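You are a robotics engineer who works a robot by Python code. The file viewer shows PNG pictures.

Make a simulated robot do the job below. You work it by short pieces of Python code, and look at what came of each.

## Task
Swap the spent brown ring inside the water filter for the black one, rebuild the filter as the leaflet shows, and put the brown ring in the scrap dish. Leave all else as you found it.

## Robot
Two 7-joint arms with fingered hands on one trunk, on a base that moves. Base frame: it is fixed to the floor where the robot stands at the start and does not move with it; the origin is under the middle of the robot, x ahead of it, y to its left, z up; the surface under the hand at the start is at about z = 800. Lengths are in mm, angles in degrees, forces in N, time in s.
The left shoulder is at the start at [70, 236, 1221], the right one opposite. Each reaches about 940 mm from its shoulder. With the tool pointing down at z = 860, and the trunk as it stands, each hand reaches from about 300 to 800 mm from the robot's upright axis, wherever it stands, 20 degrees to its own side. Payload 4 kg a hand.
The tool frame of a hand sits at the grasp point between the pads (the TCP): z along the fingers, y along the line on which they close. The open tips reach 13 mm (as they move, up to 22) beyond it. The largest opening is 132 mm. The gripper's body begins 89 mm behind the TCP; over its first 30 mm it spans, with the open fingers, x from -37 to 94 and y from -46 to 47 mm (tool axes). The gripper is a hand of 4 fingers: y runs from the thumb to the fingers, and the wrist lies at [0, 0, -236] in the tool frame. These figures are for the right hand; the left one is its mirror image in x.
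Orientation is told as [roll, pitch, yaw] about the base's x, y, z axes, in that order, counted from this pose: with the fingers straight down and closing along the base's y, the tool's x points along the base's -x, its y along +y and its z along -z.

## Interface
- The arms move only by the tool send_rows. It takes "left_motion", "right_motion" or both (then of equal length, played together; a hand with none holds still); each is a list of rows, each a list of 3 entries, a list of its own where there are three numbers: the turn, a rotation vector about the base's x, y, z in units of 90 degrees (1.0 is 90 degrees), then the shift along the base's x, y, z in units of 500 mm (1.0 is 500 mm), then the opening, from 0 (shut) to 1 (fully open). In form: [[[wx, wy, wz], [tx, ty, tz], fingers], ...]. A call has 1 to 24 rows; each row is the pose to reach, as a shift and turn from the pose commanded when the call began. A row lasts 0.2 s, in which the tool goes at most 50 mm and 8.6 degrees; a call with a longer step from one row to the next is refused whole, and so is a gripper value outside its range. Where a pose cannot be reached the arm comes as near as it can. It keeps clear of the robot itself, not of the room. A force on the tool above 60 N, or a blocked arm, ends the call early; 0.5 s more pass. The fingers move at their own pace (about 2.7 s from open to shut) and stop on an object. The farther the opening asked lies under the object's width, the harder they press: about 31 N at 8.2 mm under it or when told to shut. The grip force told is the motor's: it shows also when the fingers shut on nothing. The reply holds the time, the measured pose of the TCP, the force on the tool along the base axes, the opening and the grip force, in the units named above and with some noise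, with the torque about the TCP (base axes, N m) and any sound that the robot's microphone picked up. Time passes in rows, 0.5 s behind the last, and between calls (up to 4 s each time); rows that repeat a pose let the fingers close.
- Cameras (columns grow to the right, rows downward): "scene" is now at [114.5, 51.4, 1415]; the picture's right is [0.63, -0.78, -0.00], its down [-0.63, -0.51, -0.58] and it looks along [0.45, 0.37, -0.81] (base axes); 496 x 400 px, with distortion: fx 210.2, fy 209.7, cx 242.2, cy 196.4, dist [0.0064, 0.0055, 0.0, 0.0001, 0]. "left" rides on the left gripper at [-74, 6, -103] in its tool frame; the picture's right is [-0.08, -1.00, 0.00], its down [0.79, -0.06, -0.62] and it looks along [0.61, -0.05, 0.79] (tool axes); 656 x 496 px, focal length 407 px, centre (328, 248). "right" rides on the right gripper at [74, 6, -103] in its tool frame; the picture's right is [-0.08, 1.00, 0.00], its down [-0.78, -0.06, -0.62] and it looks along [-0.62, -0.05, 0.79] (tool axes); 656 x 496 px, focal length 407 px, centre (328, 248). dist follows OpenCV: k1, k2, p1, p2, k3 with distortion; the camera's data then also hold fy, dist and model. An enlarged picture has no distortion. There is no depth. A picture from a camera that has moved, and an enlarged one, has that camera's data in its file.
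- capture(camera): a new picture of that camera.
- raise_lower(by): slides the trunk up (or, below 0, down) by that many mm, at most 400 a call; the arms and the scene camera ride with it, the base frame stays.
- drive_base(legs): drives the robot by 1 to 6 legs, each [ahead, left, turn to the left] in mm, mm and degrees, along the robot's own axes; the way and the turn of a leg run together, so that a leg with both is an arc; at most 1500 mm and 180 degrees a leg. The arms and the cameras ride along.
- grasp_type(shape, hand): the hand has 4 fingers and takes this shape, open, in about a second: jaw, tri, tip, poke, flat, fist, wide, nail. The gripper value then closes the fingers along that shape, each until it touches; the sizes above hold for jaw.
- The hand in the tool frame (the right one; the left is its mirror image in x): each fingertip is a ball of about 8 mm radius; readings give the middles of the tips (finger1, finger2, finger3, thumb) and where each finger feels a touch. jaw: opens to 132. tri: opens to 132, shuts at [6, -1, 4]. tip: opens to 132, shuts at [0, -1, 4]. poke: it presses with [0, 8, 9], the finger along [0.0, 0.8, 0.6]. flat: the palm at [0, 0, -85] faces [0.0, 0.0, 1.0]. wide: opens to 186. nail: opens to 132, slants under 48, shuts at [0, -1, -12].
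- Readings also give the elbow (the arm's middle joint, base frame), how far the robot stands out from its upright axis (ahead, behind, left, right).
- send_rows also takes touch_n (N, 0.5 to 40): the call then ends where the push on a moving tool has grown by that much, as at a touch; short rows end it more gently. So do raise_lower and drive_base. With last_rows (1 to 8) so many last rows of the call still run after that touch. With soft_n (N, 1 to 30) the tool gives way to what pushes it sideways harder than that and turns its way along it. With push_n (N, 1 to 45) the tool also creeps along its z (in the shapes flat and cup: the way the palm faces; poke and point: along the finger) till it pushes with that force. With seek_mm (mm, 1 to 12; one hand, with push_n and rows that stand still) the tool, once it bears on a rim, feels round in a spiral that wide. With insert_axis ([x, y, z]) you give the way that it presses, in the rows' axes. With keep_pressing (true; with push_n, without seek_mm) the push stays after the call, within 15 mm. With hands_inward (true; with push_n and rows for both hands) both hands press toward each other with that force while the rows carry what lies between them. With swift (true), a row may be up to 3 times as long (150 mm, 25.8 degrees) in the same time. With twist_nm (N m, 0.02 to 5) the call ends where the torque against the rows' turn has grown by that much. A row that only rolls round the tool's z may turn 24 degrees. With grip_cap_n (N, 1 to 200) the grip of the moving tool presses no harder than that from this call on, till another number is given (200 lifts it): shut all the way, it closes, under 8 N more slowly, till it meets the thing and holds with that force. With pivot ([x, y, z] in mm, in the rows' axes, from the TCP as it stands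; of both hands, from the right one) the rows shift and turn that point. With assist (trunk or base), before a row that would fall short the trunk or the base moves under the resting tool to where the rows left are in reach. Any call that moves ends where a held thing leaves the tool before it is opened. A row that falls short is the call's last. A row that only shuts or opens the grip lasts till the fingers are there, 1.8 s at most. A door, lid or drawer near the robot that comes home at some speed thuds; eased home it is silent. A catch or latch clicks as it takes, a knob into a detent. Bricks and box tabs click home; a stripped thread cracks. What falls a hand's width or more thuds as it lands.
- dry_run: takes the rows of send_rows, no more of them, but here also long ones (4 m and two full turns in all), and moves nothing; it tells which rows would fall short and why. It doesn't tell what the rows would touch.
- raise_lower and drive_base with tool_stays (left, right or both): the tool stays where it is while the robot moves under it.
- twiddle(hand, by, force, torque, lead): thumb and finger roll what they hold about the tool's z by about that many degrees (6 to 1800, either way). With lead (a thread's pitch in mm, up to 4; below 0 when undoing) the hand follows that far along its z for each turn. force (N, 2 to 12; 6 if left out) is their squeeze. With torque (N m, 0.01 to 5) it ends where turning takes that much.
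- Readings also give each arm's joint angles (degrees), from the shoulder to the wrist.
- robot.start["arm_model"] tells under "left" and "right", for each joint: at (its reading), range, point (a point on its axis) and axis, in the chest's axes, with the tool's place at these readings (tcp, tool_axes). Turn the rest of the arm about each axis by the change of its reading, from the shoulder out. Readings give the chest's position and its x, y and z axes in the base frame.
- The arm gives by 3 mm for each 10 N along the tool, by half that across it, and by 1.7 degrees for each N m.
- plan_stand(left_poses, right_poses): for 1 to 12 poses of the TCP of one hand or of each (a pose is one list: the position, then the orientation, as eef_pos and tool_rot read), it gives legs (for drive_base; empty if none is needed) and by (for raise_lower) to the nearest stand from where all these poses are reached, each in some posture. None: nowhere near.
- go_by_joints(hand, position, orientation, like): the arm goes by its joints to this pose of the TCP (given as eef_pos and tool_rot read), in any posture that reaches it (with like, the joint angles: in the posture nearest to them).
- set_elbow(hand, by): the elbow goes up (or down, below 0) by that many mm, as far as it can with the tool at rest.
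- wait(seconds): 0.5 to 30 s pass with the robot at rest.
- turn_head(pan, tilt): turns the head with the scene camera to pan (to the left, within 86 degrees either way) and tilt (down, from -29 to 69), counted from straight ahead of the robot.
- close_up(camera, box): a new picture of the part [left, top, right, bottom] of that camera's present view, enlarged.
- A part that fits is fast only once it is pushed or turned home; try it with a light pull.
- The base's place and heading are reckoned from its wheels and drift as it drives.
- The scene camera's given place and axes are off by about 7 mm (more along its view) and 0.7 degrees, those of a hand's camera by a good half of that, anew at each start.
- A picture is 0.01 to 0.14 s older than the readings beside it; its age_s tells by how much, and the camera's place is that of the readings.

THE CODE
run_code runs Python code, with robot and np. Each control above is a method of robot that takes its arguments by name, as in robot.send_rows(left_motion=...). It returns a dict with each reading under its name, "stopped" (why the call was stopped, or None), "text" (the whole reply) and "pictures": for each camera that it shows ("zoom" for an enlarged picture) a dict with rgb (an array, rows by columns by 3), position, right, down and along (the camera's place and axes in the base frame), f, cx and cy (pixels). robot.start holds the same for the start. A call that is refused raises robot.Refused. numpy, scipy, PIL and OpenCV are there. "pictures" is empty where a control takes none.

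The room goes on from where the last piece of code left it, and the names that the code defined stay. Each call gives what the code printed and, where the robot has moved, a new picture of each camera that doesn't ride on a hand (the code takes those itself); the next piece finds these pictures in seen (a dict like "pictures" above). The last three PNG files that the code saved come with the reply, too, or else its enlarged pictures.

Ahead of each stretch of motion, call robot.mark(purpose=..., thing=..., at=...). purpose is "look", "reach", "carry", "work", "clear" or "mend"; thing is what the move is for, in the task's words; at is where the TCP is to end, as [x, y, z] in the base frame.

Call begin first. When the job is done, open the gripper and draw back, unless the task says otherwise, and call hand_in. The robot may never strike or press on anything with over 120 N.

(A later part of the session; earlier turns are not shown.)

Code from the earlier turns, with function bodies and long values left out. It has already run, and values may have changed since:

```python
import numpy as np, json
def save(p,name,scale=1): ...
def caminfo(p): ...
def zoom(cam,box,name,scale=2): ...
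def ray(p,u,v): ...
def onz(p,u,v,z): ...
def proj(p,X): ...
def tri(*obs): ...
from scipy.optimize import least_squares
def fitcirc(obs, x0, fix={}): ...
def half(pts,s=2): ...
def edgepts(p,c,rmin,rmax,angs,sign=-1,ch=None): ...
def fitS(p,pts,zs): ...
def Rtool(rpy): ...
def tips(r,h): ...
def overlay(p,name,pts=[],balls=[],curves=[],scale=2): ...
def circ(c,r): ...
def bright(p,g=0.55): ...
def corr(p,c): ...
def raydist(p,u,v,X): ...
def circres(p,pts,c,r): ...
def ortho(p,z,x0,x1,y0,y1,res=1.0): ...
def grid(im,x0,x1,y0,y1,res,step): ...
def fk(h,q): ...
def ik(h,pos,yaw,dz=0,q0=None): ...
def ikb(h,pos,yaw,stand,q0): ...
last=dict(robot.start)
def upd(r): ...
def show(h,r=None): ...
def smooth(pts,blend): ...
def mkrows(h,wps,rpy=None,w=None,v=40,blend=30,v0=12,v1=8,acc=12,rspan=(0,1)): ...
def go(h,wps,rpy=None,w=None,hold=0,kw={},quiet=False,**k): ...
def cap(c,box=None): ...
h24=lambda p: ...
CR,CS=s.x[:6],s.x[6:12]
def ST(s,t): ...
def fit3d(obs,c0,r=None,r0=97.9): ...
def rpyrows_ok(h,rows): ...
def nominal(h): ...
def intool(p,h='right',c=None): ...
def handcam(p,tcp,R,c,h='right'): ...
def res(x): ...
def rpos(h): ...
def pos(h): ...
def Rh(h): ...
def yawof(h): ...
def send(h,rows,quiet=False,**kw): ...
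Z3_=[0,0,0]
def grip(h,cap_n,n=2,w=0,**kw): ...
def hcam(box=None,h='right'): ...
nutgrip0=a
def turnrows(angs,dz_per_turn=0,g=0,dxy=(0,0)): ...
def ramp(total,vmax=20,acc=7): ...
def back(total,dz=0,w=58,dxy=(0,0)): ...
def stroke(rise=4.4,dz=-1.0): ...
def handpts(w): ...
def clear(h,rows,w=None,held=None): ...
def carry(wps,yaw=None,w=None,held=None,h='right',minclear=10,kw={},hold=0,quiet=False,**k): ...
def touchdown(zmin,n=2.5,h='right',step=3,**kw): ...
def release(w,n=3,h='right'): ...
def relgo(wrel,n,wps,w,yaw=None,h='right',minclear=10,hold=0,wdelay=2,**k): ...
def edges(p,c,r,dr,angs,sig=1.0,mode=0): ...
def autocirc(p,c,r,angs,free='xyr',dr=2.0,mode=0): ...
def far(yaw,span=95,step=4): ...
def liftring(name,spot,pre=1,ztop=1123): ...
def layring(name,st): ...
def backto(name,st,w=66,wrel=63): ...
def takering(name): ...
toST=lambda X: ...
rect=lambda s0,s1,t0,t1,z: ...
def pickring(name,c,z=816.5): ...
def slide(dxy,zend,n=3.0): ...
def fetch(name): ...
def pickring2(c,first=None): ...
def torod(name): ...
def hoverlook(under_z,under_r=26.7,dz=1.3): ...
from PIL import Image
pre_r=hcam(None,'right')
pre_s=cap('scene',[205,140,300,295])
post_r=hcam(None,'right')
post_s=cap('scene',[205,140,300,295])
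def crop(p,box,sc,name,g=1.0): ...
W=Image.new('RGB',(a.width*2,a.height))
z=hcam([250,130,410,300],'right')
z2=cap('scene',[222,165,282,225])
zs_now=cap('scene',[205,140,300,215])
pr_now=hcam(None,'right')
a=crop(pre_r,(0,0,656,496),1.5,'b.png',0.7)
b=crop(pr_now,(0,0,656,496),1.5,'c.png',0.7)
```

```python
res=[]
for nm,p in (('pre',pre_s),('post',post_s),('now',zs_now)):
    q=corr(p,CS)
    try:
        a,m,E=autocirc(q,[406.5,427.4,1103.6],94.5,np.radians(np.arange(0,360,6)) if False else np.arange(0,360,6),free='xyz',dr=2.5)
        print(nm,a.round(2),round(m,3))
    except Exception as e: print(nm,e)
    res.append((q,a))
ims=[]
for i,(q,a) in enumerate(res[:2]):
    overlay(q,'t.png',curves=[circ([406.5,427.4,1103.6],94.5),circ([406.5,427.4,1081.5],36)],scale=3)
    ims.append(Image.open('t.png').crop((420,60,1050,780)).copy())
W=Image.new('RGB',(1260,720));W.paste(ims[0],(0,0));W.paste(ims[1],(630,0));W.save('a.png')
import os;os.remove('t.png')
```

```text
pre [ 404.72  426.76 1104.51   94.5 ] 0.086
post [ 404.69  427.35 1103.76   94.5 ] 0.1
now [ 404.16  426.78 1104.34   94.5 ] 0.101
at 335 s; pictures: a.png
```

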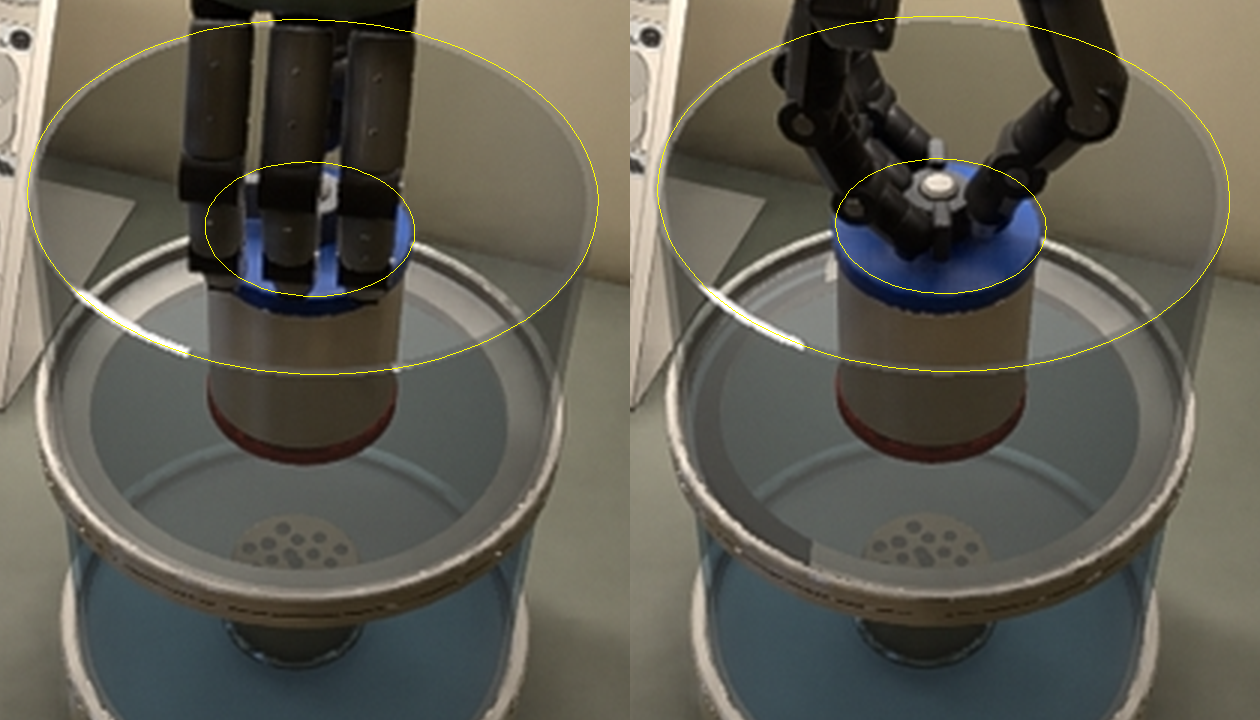

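```python
znow=hcam([270,170,380,290],'right')
names=['zn','ZN','zn2','nutgrip0','az','zn5','zn6','a2','zt0','znow']
W=Image.new('RGB',(5*328,2*260))
for i,n in enumerate(names):
    p=globals()[n];print(n,p['rgb'].shape,round(p['f']),np.round(p['position'],1))
    im=Image.fromarray(p['rgb']);im.thumbnail((328,260));W.paste(im,((i%5)*328,(i//5)*260))
W.save('a.png')
```

```text
zn (496, 656, 3) 1262 [ 335.8  388.4 1294.6]
ZN (496, 656, 3) 1262 [ 337.4  389.2 1293.5]
zn2 (496, 656, 3) 961 [ 378.9  495.7 1229.6]
nutgrip0 (496, 656, 3) 878 [ 378.6  495.1 1198.8]
az (496, 656, 3) 1682 [ 380.9  495.9 1223.8]
zn5 (496, 656, 3) 961 [652.7  94.1 947.8]
zn6 (496, 656, 3) 696 [ 380.9  495.9 1223.8]
a2 (496, 656, 3) 1161 [ 380.9  495.9 1223.8]
zt0 (394, 496, 3) 1271 [  73.1  167.8 1426.3]
znow (496, 656, 3) 1682 [ 339.9  400.3 1199. ]
at 335 s; pictures: a.png
```

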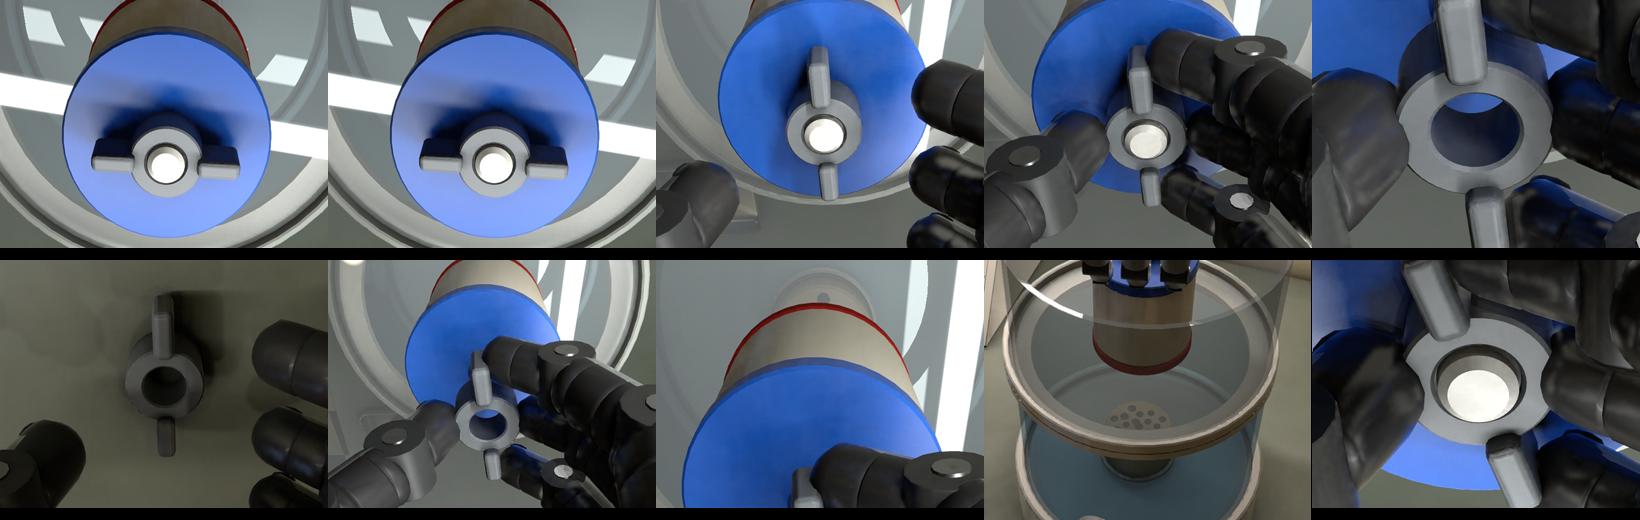

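```python
def recenter(p,uv,f=2400,size=520):
    # virtual view about pixel uv
    import cv2
    s=f/p['f']
    M=np.array([[s,0,size/2-s*uv[0]],[0,s,size/2-s*uv[1]]])
    return cv2.warpAffine(p['rgb'],M,(size,size),flags=cv2.INTER_CUBIC)
def brightc(p,box,th=235):
    a=p['rgb'][box[1]:box[3],box[0]:box[2]].min(-1)>th
    from scipy.ndimage import label,center_of_mass
    L,n=label(a);i=np.argmax([(L==k+1).sum() for k in range(n)])+1
    y,x=center_of_mass(L==i);return np.array([x+box[0],y+box[1]]),(L==i).sum()
c0,n0=brightc(nutgrip0,(270,230,380,340),200);c1,n1=brightc(znow,(240,190,420,360),215);c2,n2=brightc(pre_r,(300,210,350,255),215)
print(c0,n0,c1,n1,c2,n2)
W=np.concatenate([recenter(nutgrip0,c0),recenter(pre_r,c2),recenter(znow,c1)],1)
Image.fromarray(W).save('a.png')
```

```text
[326.625      283.96759259] 3240 [333.68356164 272.43375734] 10220 [321.02051282 233.1974359 ] 780
at 335 s; pictures: a.png
```

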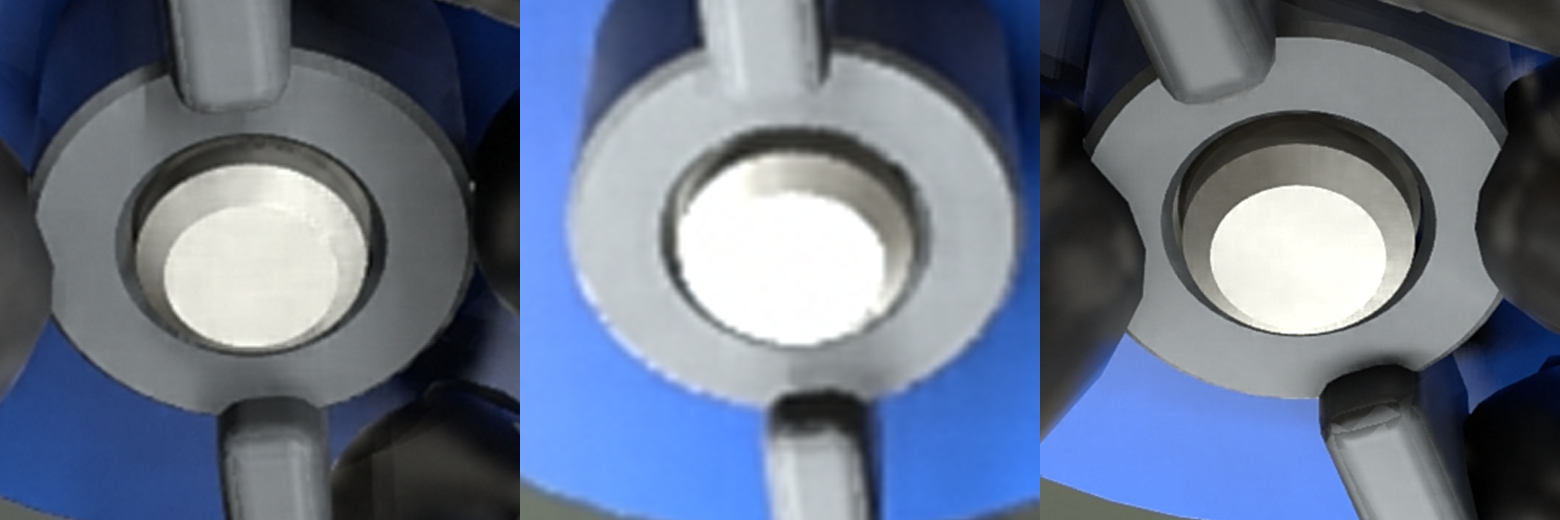

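```python
from scipy.ndimage import map_coordinates,gaussian_filter
def unw(p,c,z,R=38,res=0.12):
    g=np.arange(-R,R,res);X,Y=np.meshgrid(g,-g)
    P=np.stack([c[0]+X.ravel(),c[1]+Y.ravel(),np.full(X.size,z)],-1);uv=proj(p,P)
    return np.stack([map_coordinates(p['rgb'][...,k].astype(float),[uv[:,1],uv[:,0]],order=1).reshape(X.shape) for k in range(3)],-1)
zd_now=hcam([205,80,445,290],'right')
outs=[]
for p in (pre_r,pr_now,zd_now):
    a,m,E=autocirc(p,[407.8,428.2,1081.5],36,np.arange(0,360,6),free='xyr',dr=2.0);print(a.round(2),m)
    U=unw(p,a[:2],1081.5);g=np.log(U.sum(-1)+20)
    h=gaussian_filter(g,4)-gaussian_filter(g,22)
    outs.append(np.concatenate([U.astype(np.uint8),np.repeat((128+h*4000).clip(0,255).astype(np.uint8)[...,None],3,-1)],0))
Image.fromarray(np.concatenate(outs,1)).resize((1500,1000)).save('a.png')
```

```text
[ 408.2   427.31 1081.5    35.25] 0.06720723586109756
[ 407.07  427.16 1081.5    35.27] 0.12415879049866518
[ 407.07  427.21 1081.5    35.16] 0.07401111895132573
at 335 s; pictures: a.png
```

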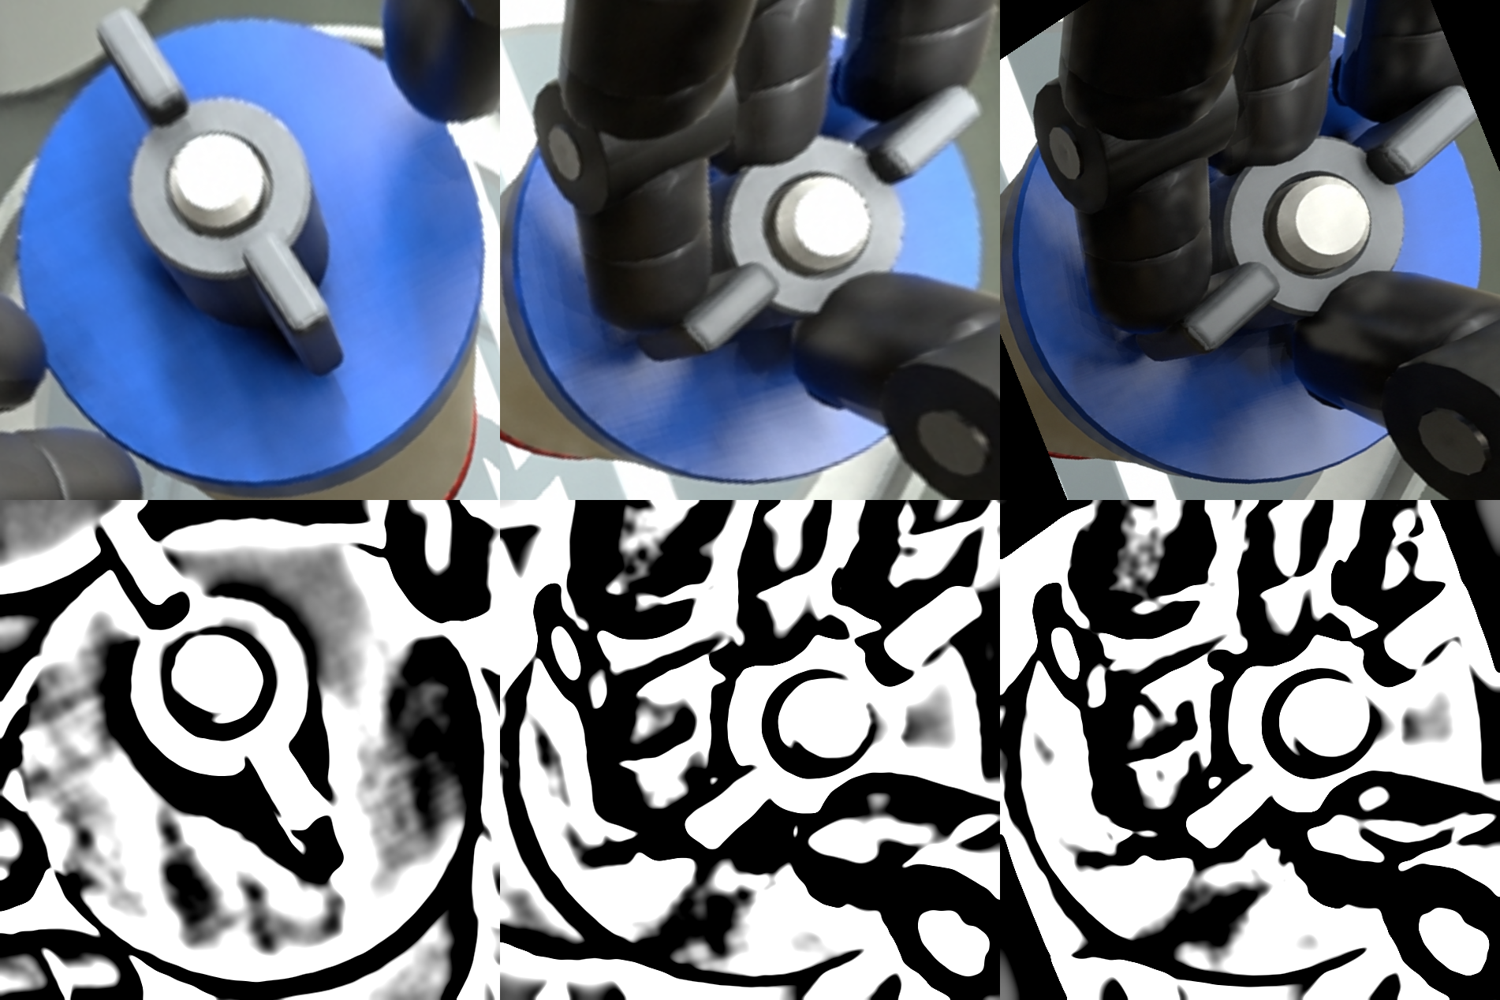

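```python
print(last['left_joint angles'],last['robot x, y, heading'],last['chest position'])
for yaw in (36,0,-30):
  rows=[[[0,0,0],((np.array([202,737.3,1176])-pos('left'))/500).tolist(),0.3],[[0,0,(yaw-36)/90],((np.array([406.5,427.4,1176])-pos('left'))/500).tolist(),0.3],[[0,0,(yaw-36)/90],((np.array([406.5,427.4,1131])-pos('left'))/500).tolist(),0.3]]
  print(yaw,robot.dry_run(left_motion=rows)['text'])
```

```text
[-55.5, 141.6, 26.5, 88.1, -50.2, 27.1, -135.1] [-37.2, 77.7, 36.2] [-33.0, 79.7, 1217.8]
36 left hand would fall short: row 1, 2, 3 (row 1: joint 2, 5 at its end (1 is at the shoulder); short by 31.0 mm and 0.0 degrees; no clear posture reaches the last pose from here; it does with the base 71.0 mm ahead and 71.0 to the left and the trunk moved by 150.0; it does with the tool turned by [-24.0, -18.0, 0.0] degrees about the base axes; with assist the robot looks for a place from which the rows are in reach)
left fingertips at the last pose, as now bent (base frame): [[404.0, 471.0, 1126.0], [385.0, 457.0, 1126.0], [367.0, 444.0, 1126.0], [430.0, 396.0, 1127.0]]
0 left hand would fall short: row 1, 2, 3 (row 1: joint 2, 5 at its end (1 is at the shoulder); short by 31.0 mm and 0.0 degrees; no clear posture reaches the last pose from here; it does with the base 71.0 mm ahead and 71.0 to the left and the trunk moved by 150.0; it does with the tool turned by [-21.0, 21.0, 0.0] degrees about the base axes; with assist the robot looks for a place from which the rows are in reach)
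left fingertips at the last pose, as now bent (base frame): [[430.0, 464.0, 1126.0], [407.0, 464.0, 1126.0], [384.0, 464.0, 1126.0], [407.0, 388.0, 1127.0]]
-30 left hand would fall short: row 1, 2, 3 (row 1: joint 2, 5 at its end (1 is at the shoulder); short by 31.0 mm and 0.0 degrees; no clear posture reaches the last pose from here; it does with the base 71.0 mm ahead and -71.0 to the left and the trunk moved by -300.0; it does with the tool turned by [-26.0, 15.0, 0.0] degrees about the base axes; with assist the robot looks for a place from which the rows are in reach)
left fingertips at the last pose, as now bent (base frame): [[445.0, 448.0, 1126.0], [425.0, 459.0, 1126.0], [405.0, 471.0, 1126.0], [388.0, 394.0, 1127.0]]
at 335 s; pictures: scene
```

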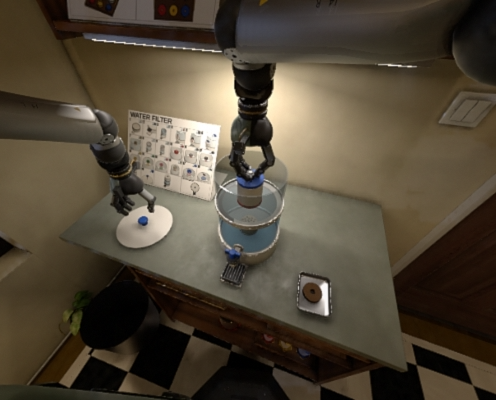

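```python
qL=last['left_joint angles']
for dz in (0,100,200):
  for th in (36,25,18,12,6,0):
    o=[]
    for z in (1170,1131):
        q,e,el=ikb('left',[406.5,427.4,z],th,(-33.0,79.7,th,dz),qL);o.append((e,q.astype(int).tolist()))
    print(dz,th,o)
print()
for P in ([202,737.3,836],[202,737.3,1000],[202,737.3,1100],[180,720,1170],[150,700,1170],[100,680,1170],[50,660,1170],[200,620,1170],[150,620,1170]):
    q,e,el=ikb('left',P,36,(-33.0,79.7,36.2,0),qL);print(P,e,q.astype(int).tolist(),el)
```

```text
0 36 [(87.0, [-57, 147, 87, 102, -76, 27, -104]), (82.4, [-62, 147, 87, 103, -76, 23, -103])]
0 25 [(40.5, [-49, 147, 76, 98, -84, 34, -115]), (33.9, [-54, 147, 77, 99, -84, 30, -114])]
0 18 [(16.2, [-40, 147, 63, 98, -84, 40, -122]), (7.9, [-45, 147, 65, 99, -84, 36, -120])]
0 12 [(0.0, [-32, 147, 51, 99, -82, 45, -128]), (0.0, [-31, 147, 45, 105, -72, 43, -121])]
0 6 [(0.0, [-20, 145, 34, 106, -73, 49, -129]), (0.0, [-23, 142, 35, 110, -71, 43, -125])]
0 0 [(0.0, [-10, 142, 24, 111, -72, 49, -134]), (0.0, [-13, 139, 24, 115, -69, 44, -130])]
100 36 [(77.6, [-66, 147, 84, 105, -72, 18, -103]), (77.2, [-66, 147, 78, 107, -66, 17, -102])]
100 25 [(26.1, [-62, 147, 79, 100, -84, 23, -112]), (23.3, [-66, 147, 78, 101, -82, 19, -111])]
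100 18 [(0.1, [-52, 147, 64, 101, -81, 30, -117]), (0.0, [-53, 147, 60, 104, -74, 27, -114])]
100 12 [(0.0, [-38, 144, 46, 109, -69, 35, -117]), (0.0, [-43, 142, 46, 111, -67, 30, -115])]
100 6 [(0.0, [-29, 138, 36, 115, -67, 35, -121]), (0.0, [-34, 137, 36, 116, -65, 29, -119])]
100 0 [(0.0, [-19, 134, 25, 120, -66, 35, -126]), (0.0, [-24, 132, 25, 121, -64, 29, -124])]
200 36 [(81.7, [-66, 147, 68, 109, -57, 13, -101]), (88.1, [-66, 147, 62, 110, -50, 10, -101])]
200 25 [(25.9, [-66, 147, 68, 104, -71, 16, -109]), (31.2, [-66, 147, 61, 106, -63, 14, -108])]
200 18 [(0.0, [-59, 147, 57, 105, -69, 21, -111]), (0.0, [-63, 147, 56, 105, -67, 17, -111])]
200 12 [(0.0, [-50, 142, 45, 112, -63, 22, -113]), (0.0, [-54, 142, 44, 112, -60, 18, -113])]
200 6 [(0.0, [-42, 135, 36, 117, -61, 21, -118]), (0.0, [-47, 135, 35, 117, -58, 17, -117])]
200 0 [(0.0, [-32, 130, 25, 122, -60, 20, -123]), (0.0, [-38, 129, 25, 122, -57, 15, -123])]

[202, 737.3, 836] 0.0 [-65, 142, 28, 85, -45, 23, -134] [ 341.  438. 1314.]
[202, 737.3, 1000] 0.0 [-47, 141, 31, 87, -63, 34, -141] [ 296.  441. 1391.]
[202, 737.3, 1100] 0.0 [-38, 147, 28, 82, -70, 45, -147] [ 278.  413. 1437.]
[180, 720, 1170] 0.1 [-32, 147, 31, 80, -83, 48, -156] [ 254.  412. 1459.]
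[150, 700, 1170] 0.0 [-22, 147, 22, 92, -73, 51, -148] [ 211.  416. 1483.]
[100, 680, 1170] 0.0 [-12, 143, 16, 102, -72, 50, -146] [ 160.  437. 1490.]
[50, 660, 1170] 0.0 [-1, 141, 9, 111, -72, 49, -146] [ 108.  450. 1491.]
[200, 620, 1170] 0.0 [-26, 147, 38, 98, -77, 48, -134] [ 228.  409. 1478.]
[150, 620, 1170] 0.0 [-16, 144, 29, 107, -73, 49, -133] [ 180.  427. 1489.]
at 335 s; pictures: none, as the robot has not moved
```

```python
pL=hcam(None,'left')
a,m,E=autocirc(pL,[203,737.5,810],97.9,np.arange(0,360,4),free='xyz',dr=4);print('lid edge',a.round(2),m,len(E))
zK=hcam([220,80,370,215],'left')
a2_,m,E2=autocirc(zK,[a[0],a[1],838.5],16.5,np.arange(0,360,6),free='xyz',dr=2.5);print('knob',a2_.round(2),m,len(E2))
overlay(zK,'a.png',curves=[circ([a[0],a[1],838.5],16.5),circ([a[0],a[1],835],16.5)],scale=1.5)
overlay(pL,'b.png',curves=[circ(a[:3],97.9)],scale=1.5)
zs=cap('scene',[110,190,180,255]);save(zs,'c.png',1.6)
for tgt,yaw in (([430,385,1215],140),([425,390,1230],140),([410,380,1230],140),([400,360,1220],140)):
    rows=[[Z3_,[0,0,50/500],.5],[[0,0,(yaw-26.7)/90],((np.array(tgt)-pos('right'))/500).tolist(),.8]]
    print(tgt,robot.dry_run(right_motion=rows)['text'].split('\n')[0])
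```

```text
lid edge [200.43 737.56 807.58  97.9 ] 0.21110074602174933 28
knob [201.76 739.06 839.97  16.5 ] 0.2512130940719288 48
[430, 385, 1215] every row is in reach
[425, 390, 1230] every row is in reach
[410, 380, 1230] every row is in reach
[400, 360, 1220] every row is in reach
at 335 s; pictures: scene, a.png, b.png, c.png
```

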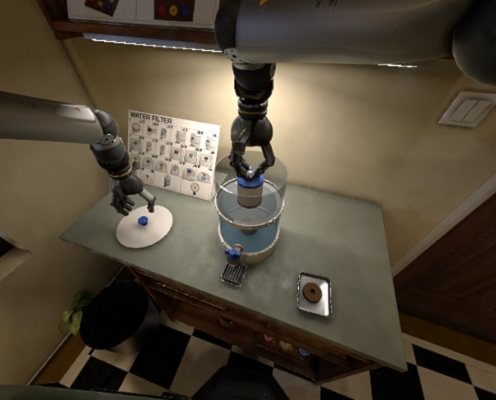

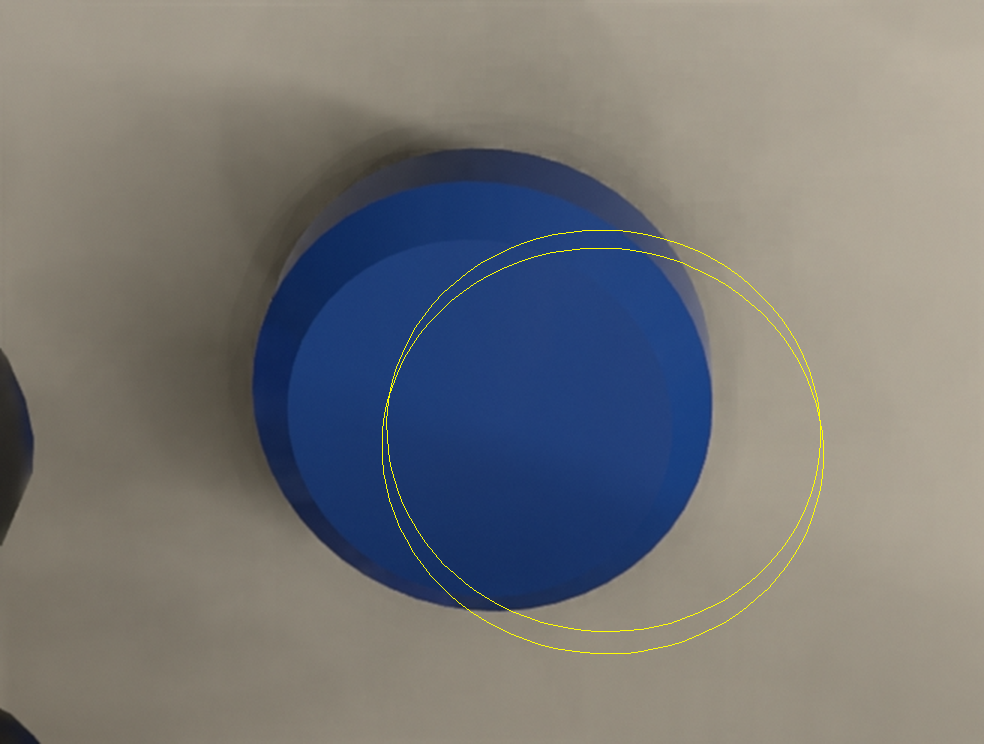

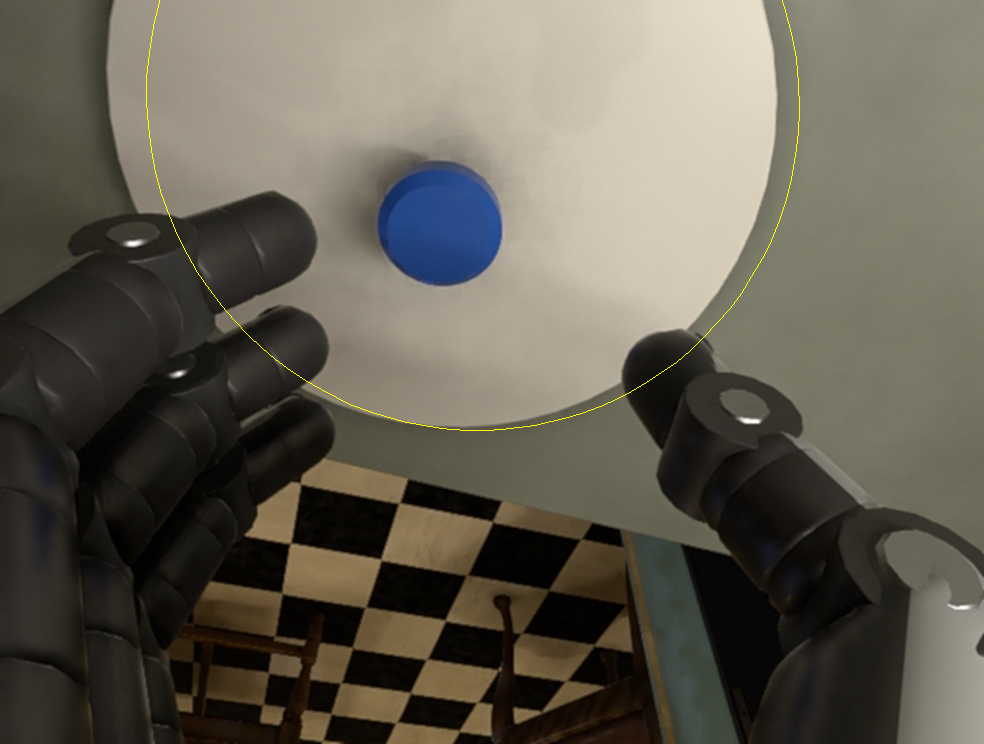

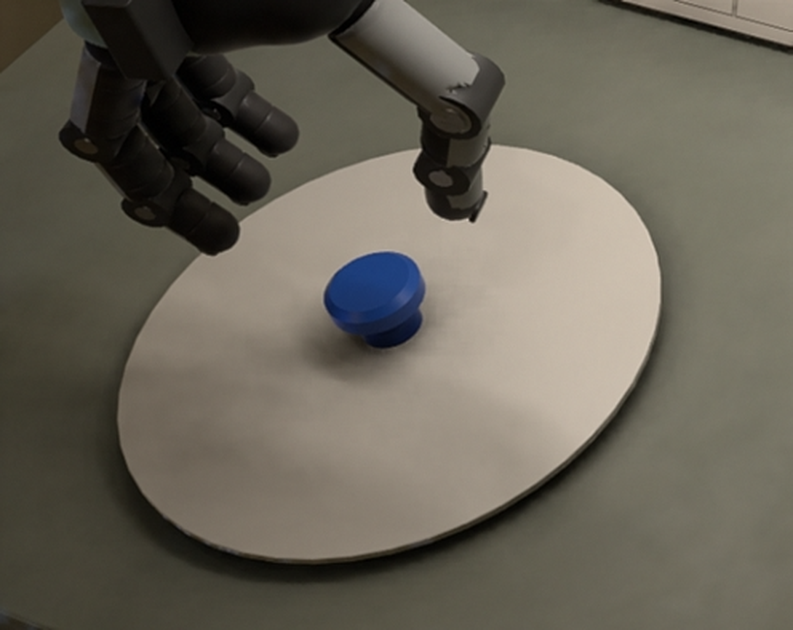

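```python
pts=np.array([(107,60),(122,160),(776,100),(745,255),(450,426),(560,413),(350,410),(765,0),(112,0)])/1.5
s=least_squares(lambda x:circres(pL,[tuple(q) for q in pts],x[:3],97.9),[200,745,810]);print(s.x.round(1),np.round(s.fun,1))
a,m,E=autocirc(pL,s.x,97.9,np.arange(0,360,3),free='xyz',dr=2);print('lid edge',a.round(2),m,len(E))
ar,m,_=autocirc(pL,[a[0],a[1],810],97.9,np.arange(0,360,3),free='xyr',dr=2);print('lid edge z810',ar.round(2),m)
q=corr(zs,CS)
b,m,Es=autocirc(q,[a[0],a[1],810],97.9,np.arange(0,360,3),free='xyr',dr=5);print('scene lid edge',b.round(2),m,len(Es))
overlay(zK,'a.png',curves=[circ([a[0],a[1],z_],r_) for z_,r_ in((838,18),(831,18),(841,15))],scale=1.5)
overlay(pL,'b.png',curves=[circ(a[:3],97.9)],scale=1.5)
overlay(q,'c.png',curves=[circ(b[:3],b[3])]+[circ([b[0],b[1],z_],r_) for z_,r_ in((838,18),(831,18))],scale=2)
```

```text
[198.2 746.1 810.4] [ 0.2 -0.7 -1.   0.8 -0.9  0.7  0.2 -0.   0.6]
lid edge [197.89 746.8  809.63  97.9 ] 0.05614993795839496 68
lid edge z810 [198.01 746.87 810.    97.7 ] 0.052001527405550974
scene lid edge [195.44 748.61 810.    98.28] 0.13883497106461107 111
at 335 s; pictures: a.png, b.png, c.png
```

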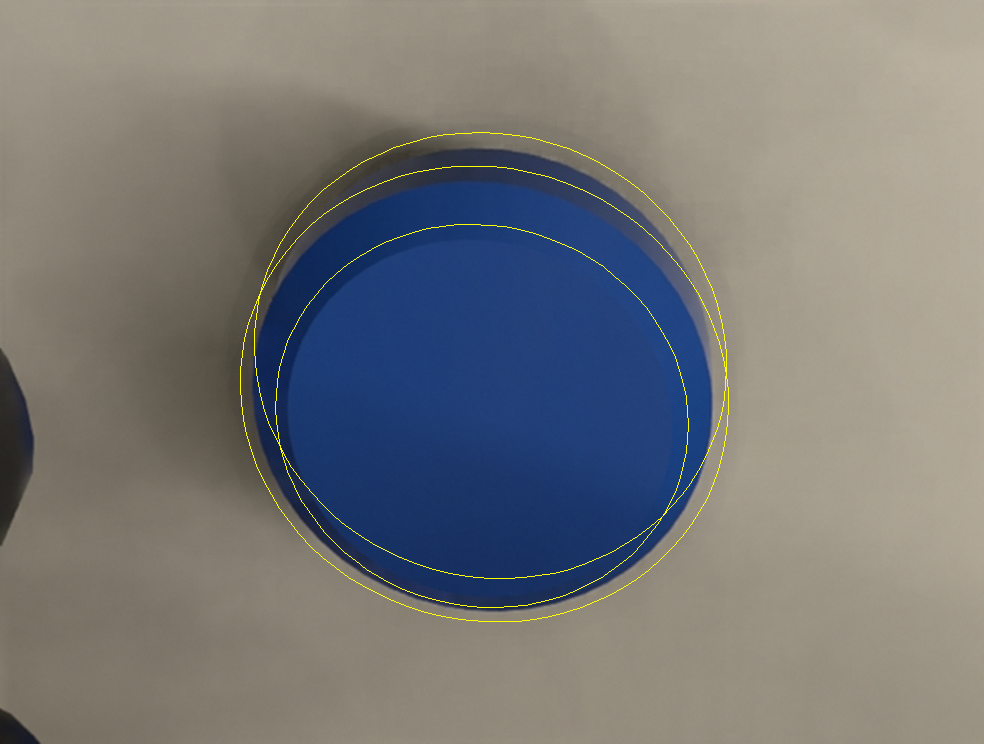

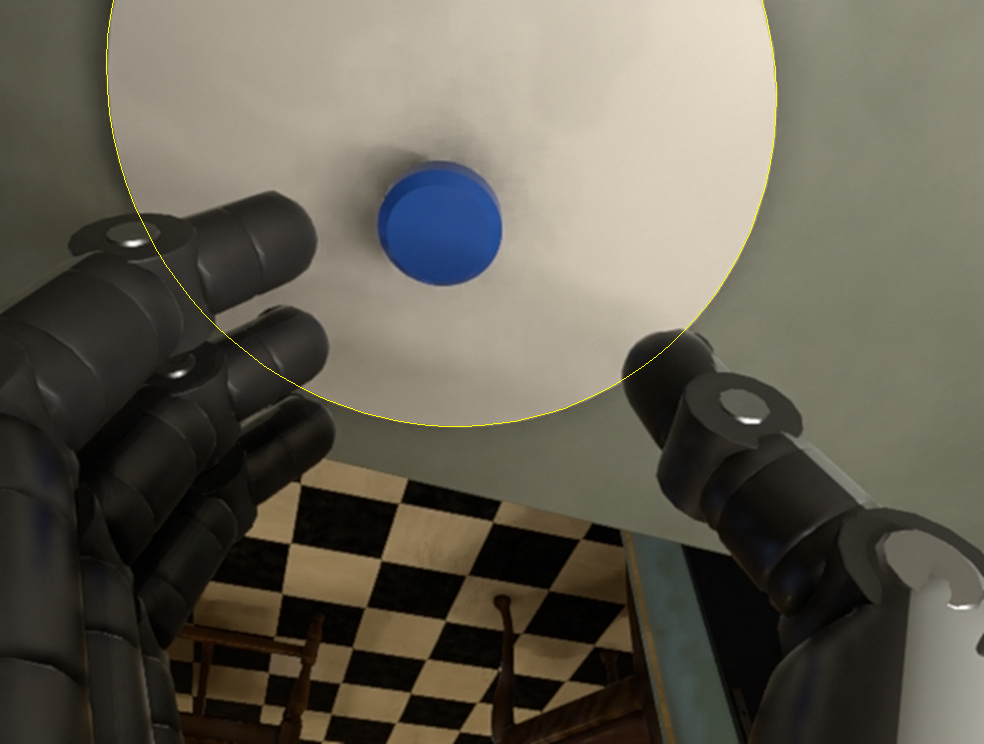

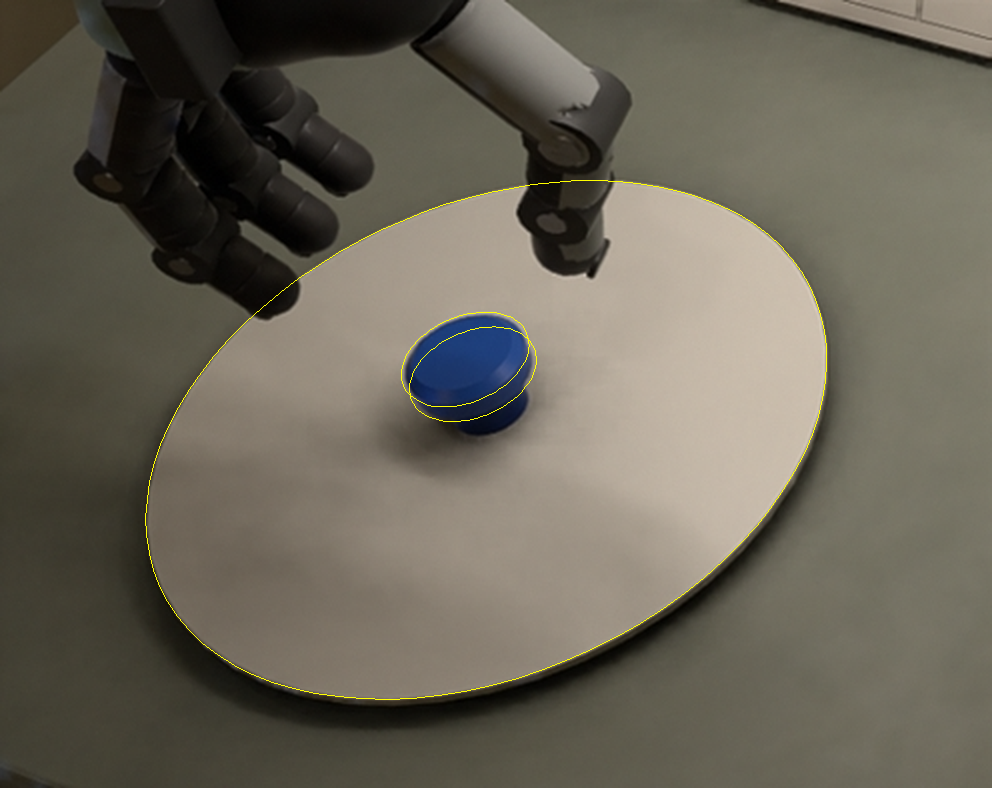

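```python
robot.mark(purpose='clear',thing='wing nut',at=[420,385,1225])
r=relgo(58,3,[[407.7,428.0,1165],[420,385,1225]],100,yaw=138,wdelay=3,rspan=(0.12,1),minclear=8)
pR=hcam(None,'right');save(pR,'a.png',1.3)
zR=cap('scene',[222,165,282,225]);save(zR,'b.png',1.6)
```

```text
Traceback (most recent call last):
  File "code101", line 2, in <module>
    r=relgo(58,3,[[407.7,428.0,1165],[420,385,1225]],100,yaw=138,wdelay=3,rspan=(0.12,1),minclear=8)
  File "code39", line 9, in relgo
    c=clear(h,rows,w=max(w,wrel));t=robot.dry_run(**{h+'_motion':rows})['text'].split('\n')[0];print(len(rows),c,t)
                                    ~~~~~~~~~~~~~^^^^^^^^^^^^^^^^^^^^^^
Refused: the rows must be a list of 1 to 24 entries
at 335 s; pictures: none, as the robot has not moved
```

```python
def prof(n,k=2.5):
    st=np.minimum(np.minimum(1,(np.arange(n)+1)/k),(n-np.arange(n))/k);return np.cumsum(st)/st.sum()
def pathrows(h,wps,rv,n,g,blend=60,r0=0):
    p0=pos(h);P=smooth([p0]+[np.array(w_,float) for w_ in wps],blend);s=np.r_[0,np.cumsum(np.linalg.norm(np.diff(P,axis=0),axis=1))]
    f=prof(n);fr=np.r_[np.zeros(r0),prof(n-r0)];g=np.broadcast_to(g,n)
    return [[(np.array(rv)*b/90).tolist(),[float((np.interp(a*s[-1],s,P[:,k])-p0[k])/500) for k in range(3)],float(gg)] for a,b,gg in zip(f,fr,g)]
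mv=pathrows('right',[[407.7,428.0,1165],[420,385,1225]],[0,0,105],16,[58/132]*5+[110/132]*11,r0=1)
rows=release(58,3)+mv
c=clear('right',rows[:9],w=58);c2=clear('right',rows,w=110);t=robot.dry_run(right_motion=rows)['text'].split('\n')[0];print(c,c2,t)
assert t.startswith('every') and min(v[0] for v in c.values())>=10
robot.mark(purpose='clear',thing='wing nut',at=[420,385,1225])
r=send('right',rows)
pR=hcam(None,'right');save(pR,'a.png',1.3)
zR=cap('scene',[222,165,282,225]);save(zR,'b.png',1.6)
```

```text
{'tank': (23, 0.0), 'shelf': (29, 5.2), 'wall': (242, 5.5)} {'tank': (8, 0.0), 'shelf': (29, 5.2), 'wall': (242, 5.5)} every row is in reach
t 340.6 stop None | right [418.4, 384.0, 1224.2] [-0.1, 0.1, 132.0] F [-0.2, -0.6, 0.8] T [0.01, 0.01, 0.02] w 108.6 g 0.2
   tips [[23.3, 61.9, 4.8], [0.4, 62.8, 5.0], [-23.2, 63.4, 5.0], [0.2, -63.7, 3.7]] q [152.1, -5.5, -140.2, 76.2, -50.2, 72.1, -17.0]
   > right joints allow a turn about the tool's z of: [210.0, -160.0]
   cmd [ 420.  385. 1225.] [  0.    0.  131.7]
at 341 s; pictures: scene, a.png, b.png
```

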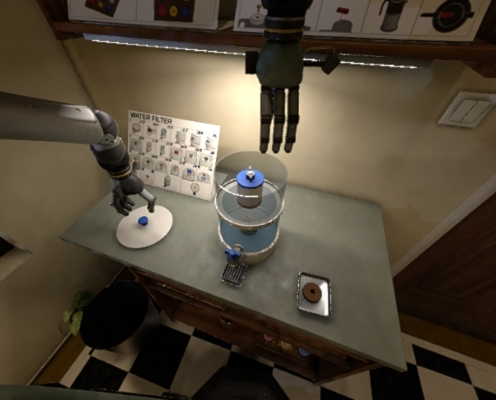

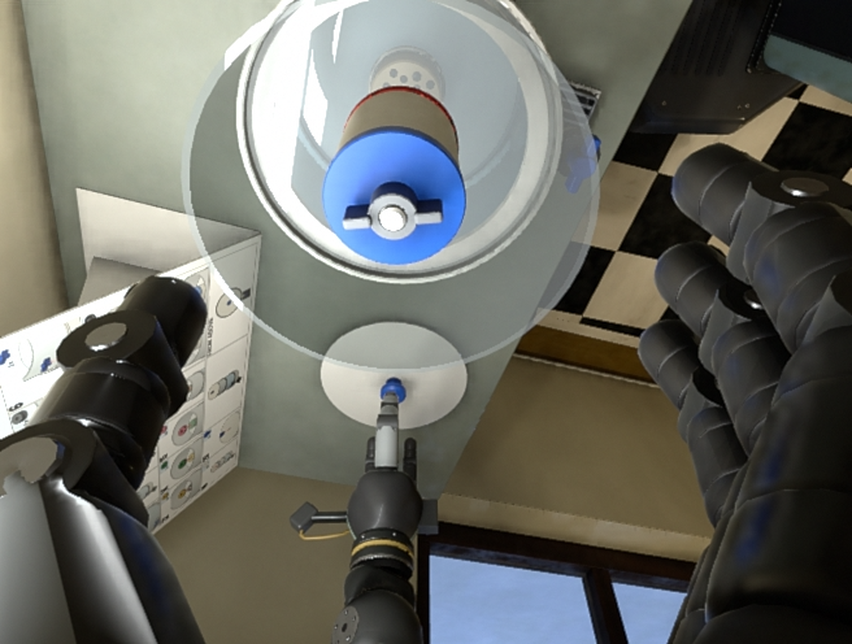

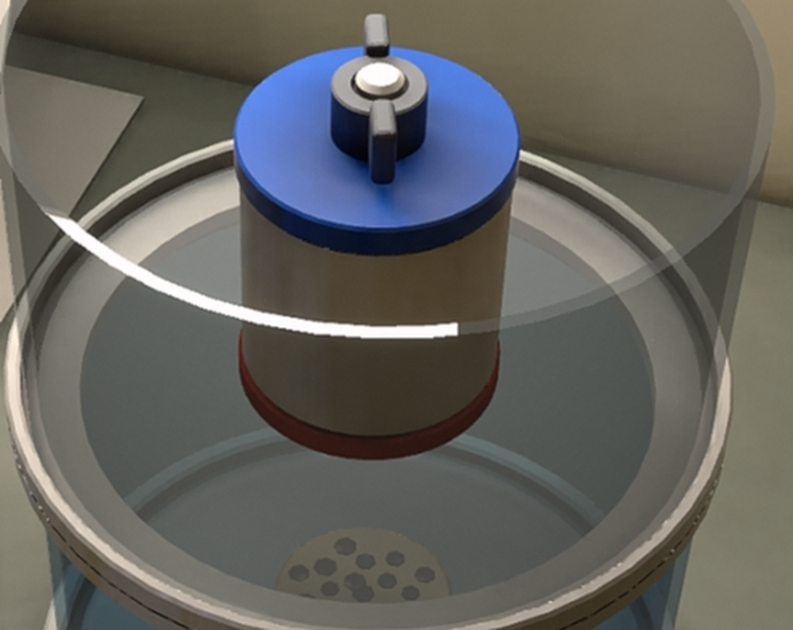

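```python
a,m,E=autocirc(pR,[407,427.5,1103.6],94.5,np.arange(0,360,4),free='xyz',dr=2.5);print('rim (right cam)',a.round(2),m,len(E));RIM_R=a.copy()
zN=hcam([255,125,350,200],'right');save(zN,'a.png',1.3)
zT=cap('scene',[205,140,300,235]);q=corr(zT,CS)
a,m,E=autocirc(q,[404.7,427,1103.6],94.5,np.arange(0,360,4),free='xyr',dr=2.5);print('rim (scene)',a.round(2),m,len(E))
KN=np.array([198.0,746.9]);yv=Rh('left')[:2,1]
tg=np.r_[KN+1.0*yv,839.3]
robot.mark(purpose='reach',thing='lid (by its knob)',at=tg.round(1).tolist())
r=go('left',[[tg[0],tg[1],872],tg],w=58,v=20,blend=20,v0=8,v1=4,acc=6)
pL2=hcam(None,'left');save(pL2,'b.png',1.3)
zs=cap('scene',[120,195,170,245]);save(zs,'c.png',1.6)
```

```text
rim (right cam) [ 407.59  427.55 1104.95   94.5 ] 0.14256506245288847 71
rim (scene) [ 404.96  427.73 1103.6    94.9 ] 0.12575672802997673 78
t 342.1 stop None | left [198.6, 748.0, 839.3] [0.1, -0.1, 36.1] F [1.1, 0.0, -0.5] T [0.0, 0.01, 0.03] w 58.6 g 0.0
   tips [[-22.3, 36.6, 4.8], [0.1, 36.9, 4.8], [23.6, 37.1, 4.8], [0.4, -38.9, 4.0]] q [-63.7, 142.2, 25.6, 83.9, -44.1, 24.5, -135.1]
   > left joints allow a turn about the tool's z of: [40.0, -310.0]
   cmd [197.4 747.7 839.3] [ 0.  0. 36.]
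at 342 s; pictures: scene, a.png, b.png, c.png
```

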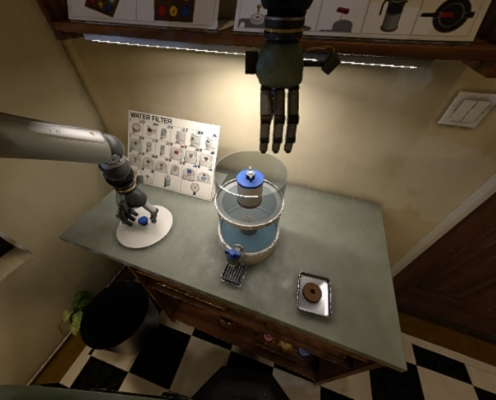

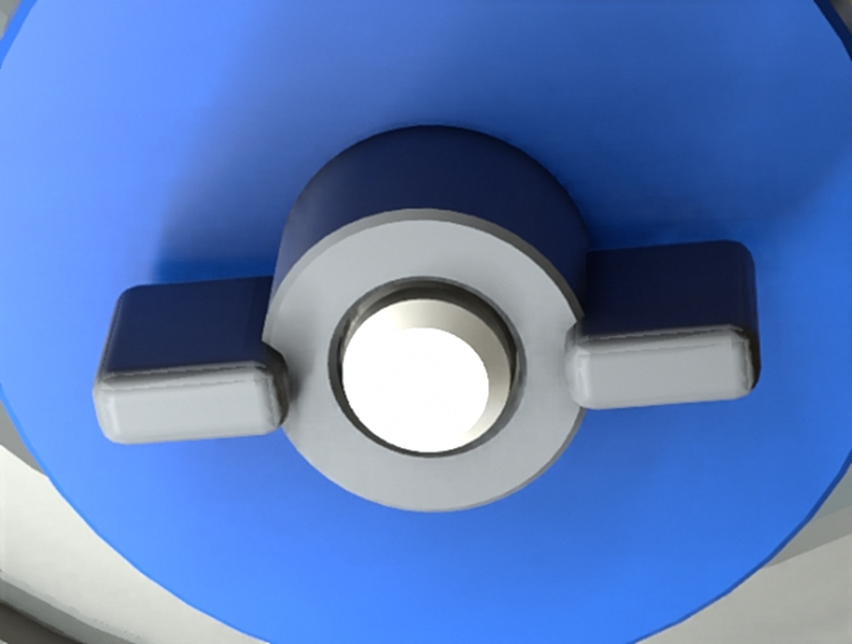

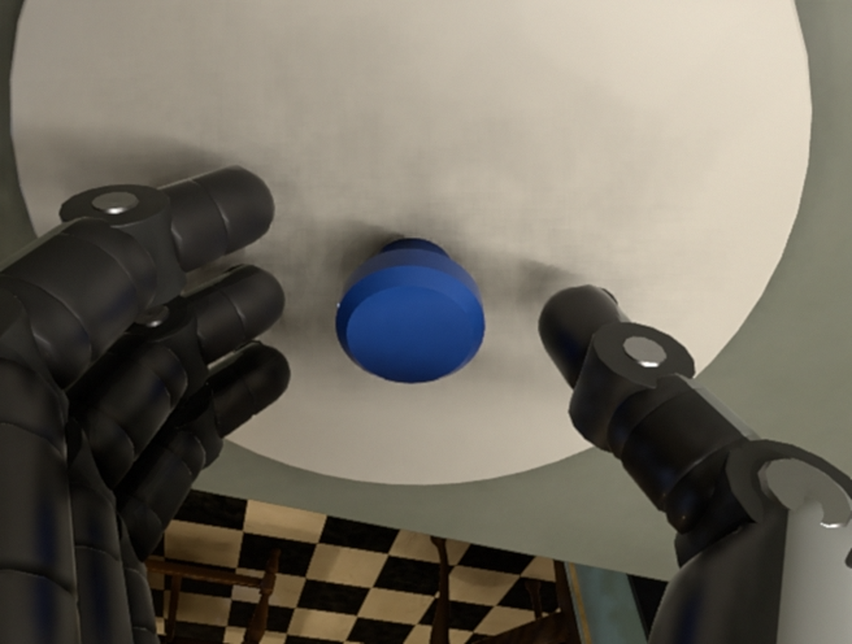

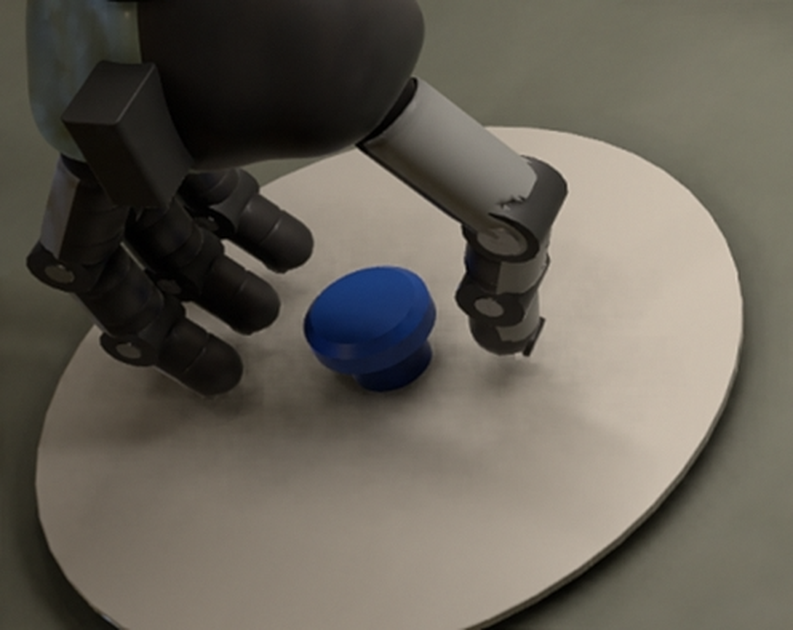

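```python
a,m,E=autocirc(pL2,[198,746.9,810],97.9,np.arange(0,360,3),free='xyz',dr=2);print('lid edge',a.round(2),m,len(E))
zK=hcam([245,170,390,305],'left')
for z_,r_ in((840.5,14),(837.5,17),(831,17)):
    k,m,E=autocirc(zK,[a[0],a[1],z_],r_,np.arange(0,360,5) if z_>832 else np.arange(-10,85,3),free='zr' if z_>832 else 'z',dr=1.0);print(k.round(2),round(m,3),len(E))
r=grip('left',14,n=3)
print(last['left_touch'])
pL3=hcam(None,'left');save(pL3,'b.png',1.3)
zs=cap('scene',[120,195,170,245]);save(zs,'c.png',1.6)
```

```text
lid edge [197.51 746.92 809.41  97.9 ] 0.1013847804050414 77
[197.51 746.92 840.88  14.1 ] 0.194 69
[197.51 746.92 837.69  16.93] 0.199 71
[197.51 746.92 830.82  17.  ] 0.15 31
t 344.2 stop None | left [198.4, 747.9, 839.7] [0.1, -0.1, 36.1] F [0.2, -0.4, -0.5] T [0.0, -0.01, -0.02] w 21.7 g 0.1
   tips [[-22.4, 11.0, 4.5], [0.0, 23.7, 4.5], [22.9, 10.9, 6.3], [0.5, -24.9, 4.0]] q [-63.6, 142.1, 25.6, 83.9, -44.1, 24.5, -135.1]
   > left_mean force: [0.13, 0.01, 0.01]
   > left_touch: [-, [0.9, 17.0, 5.3], [17.2, 8.7, 5.6], [0.4, -16.5, 4.1]]
   > right_mean force: [0.14, 0.15, 0.01]
   > left joints allow a turn about the tool's z of: [40.0, -310.0]
   cmd [197.4 747.7 839.3] [ 0.  0. 36.]
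[None, [0.9, 17.0, 5.3], [17.2, 8.7, 5.6], [0.4, -16.5, 4.1]]
at 344 s; pictures: scene, b.png, c.png
```

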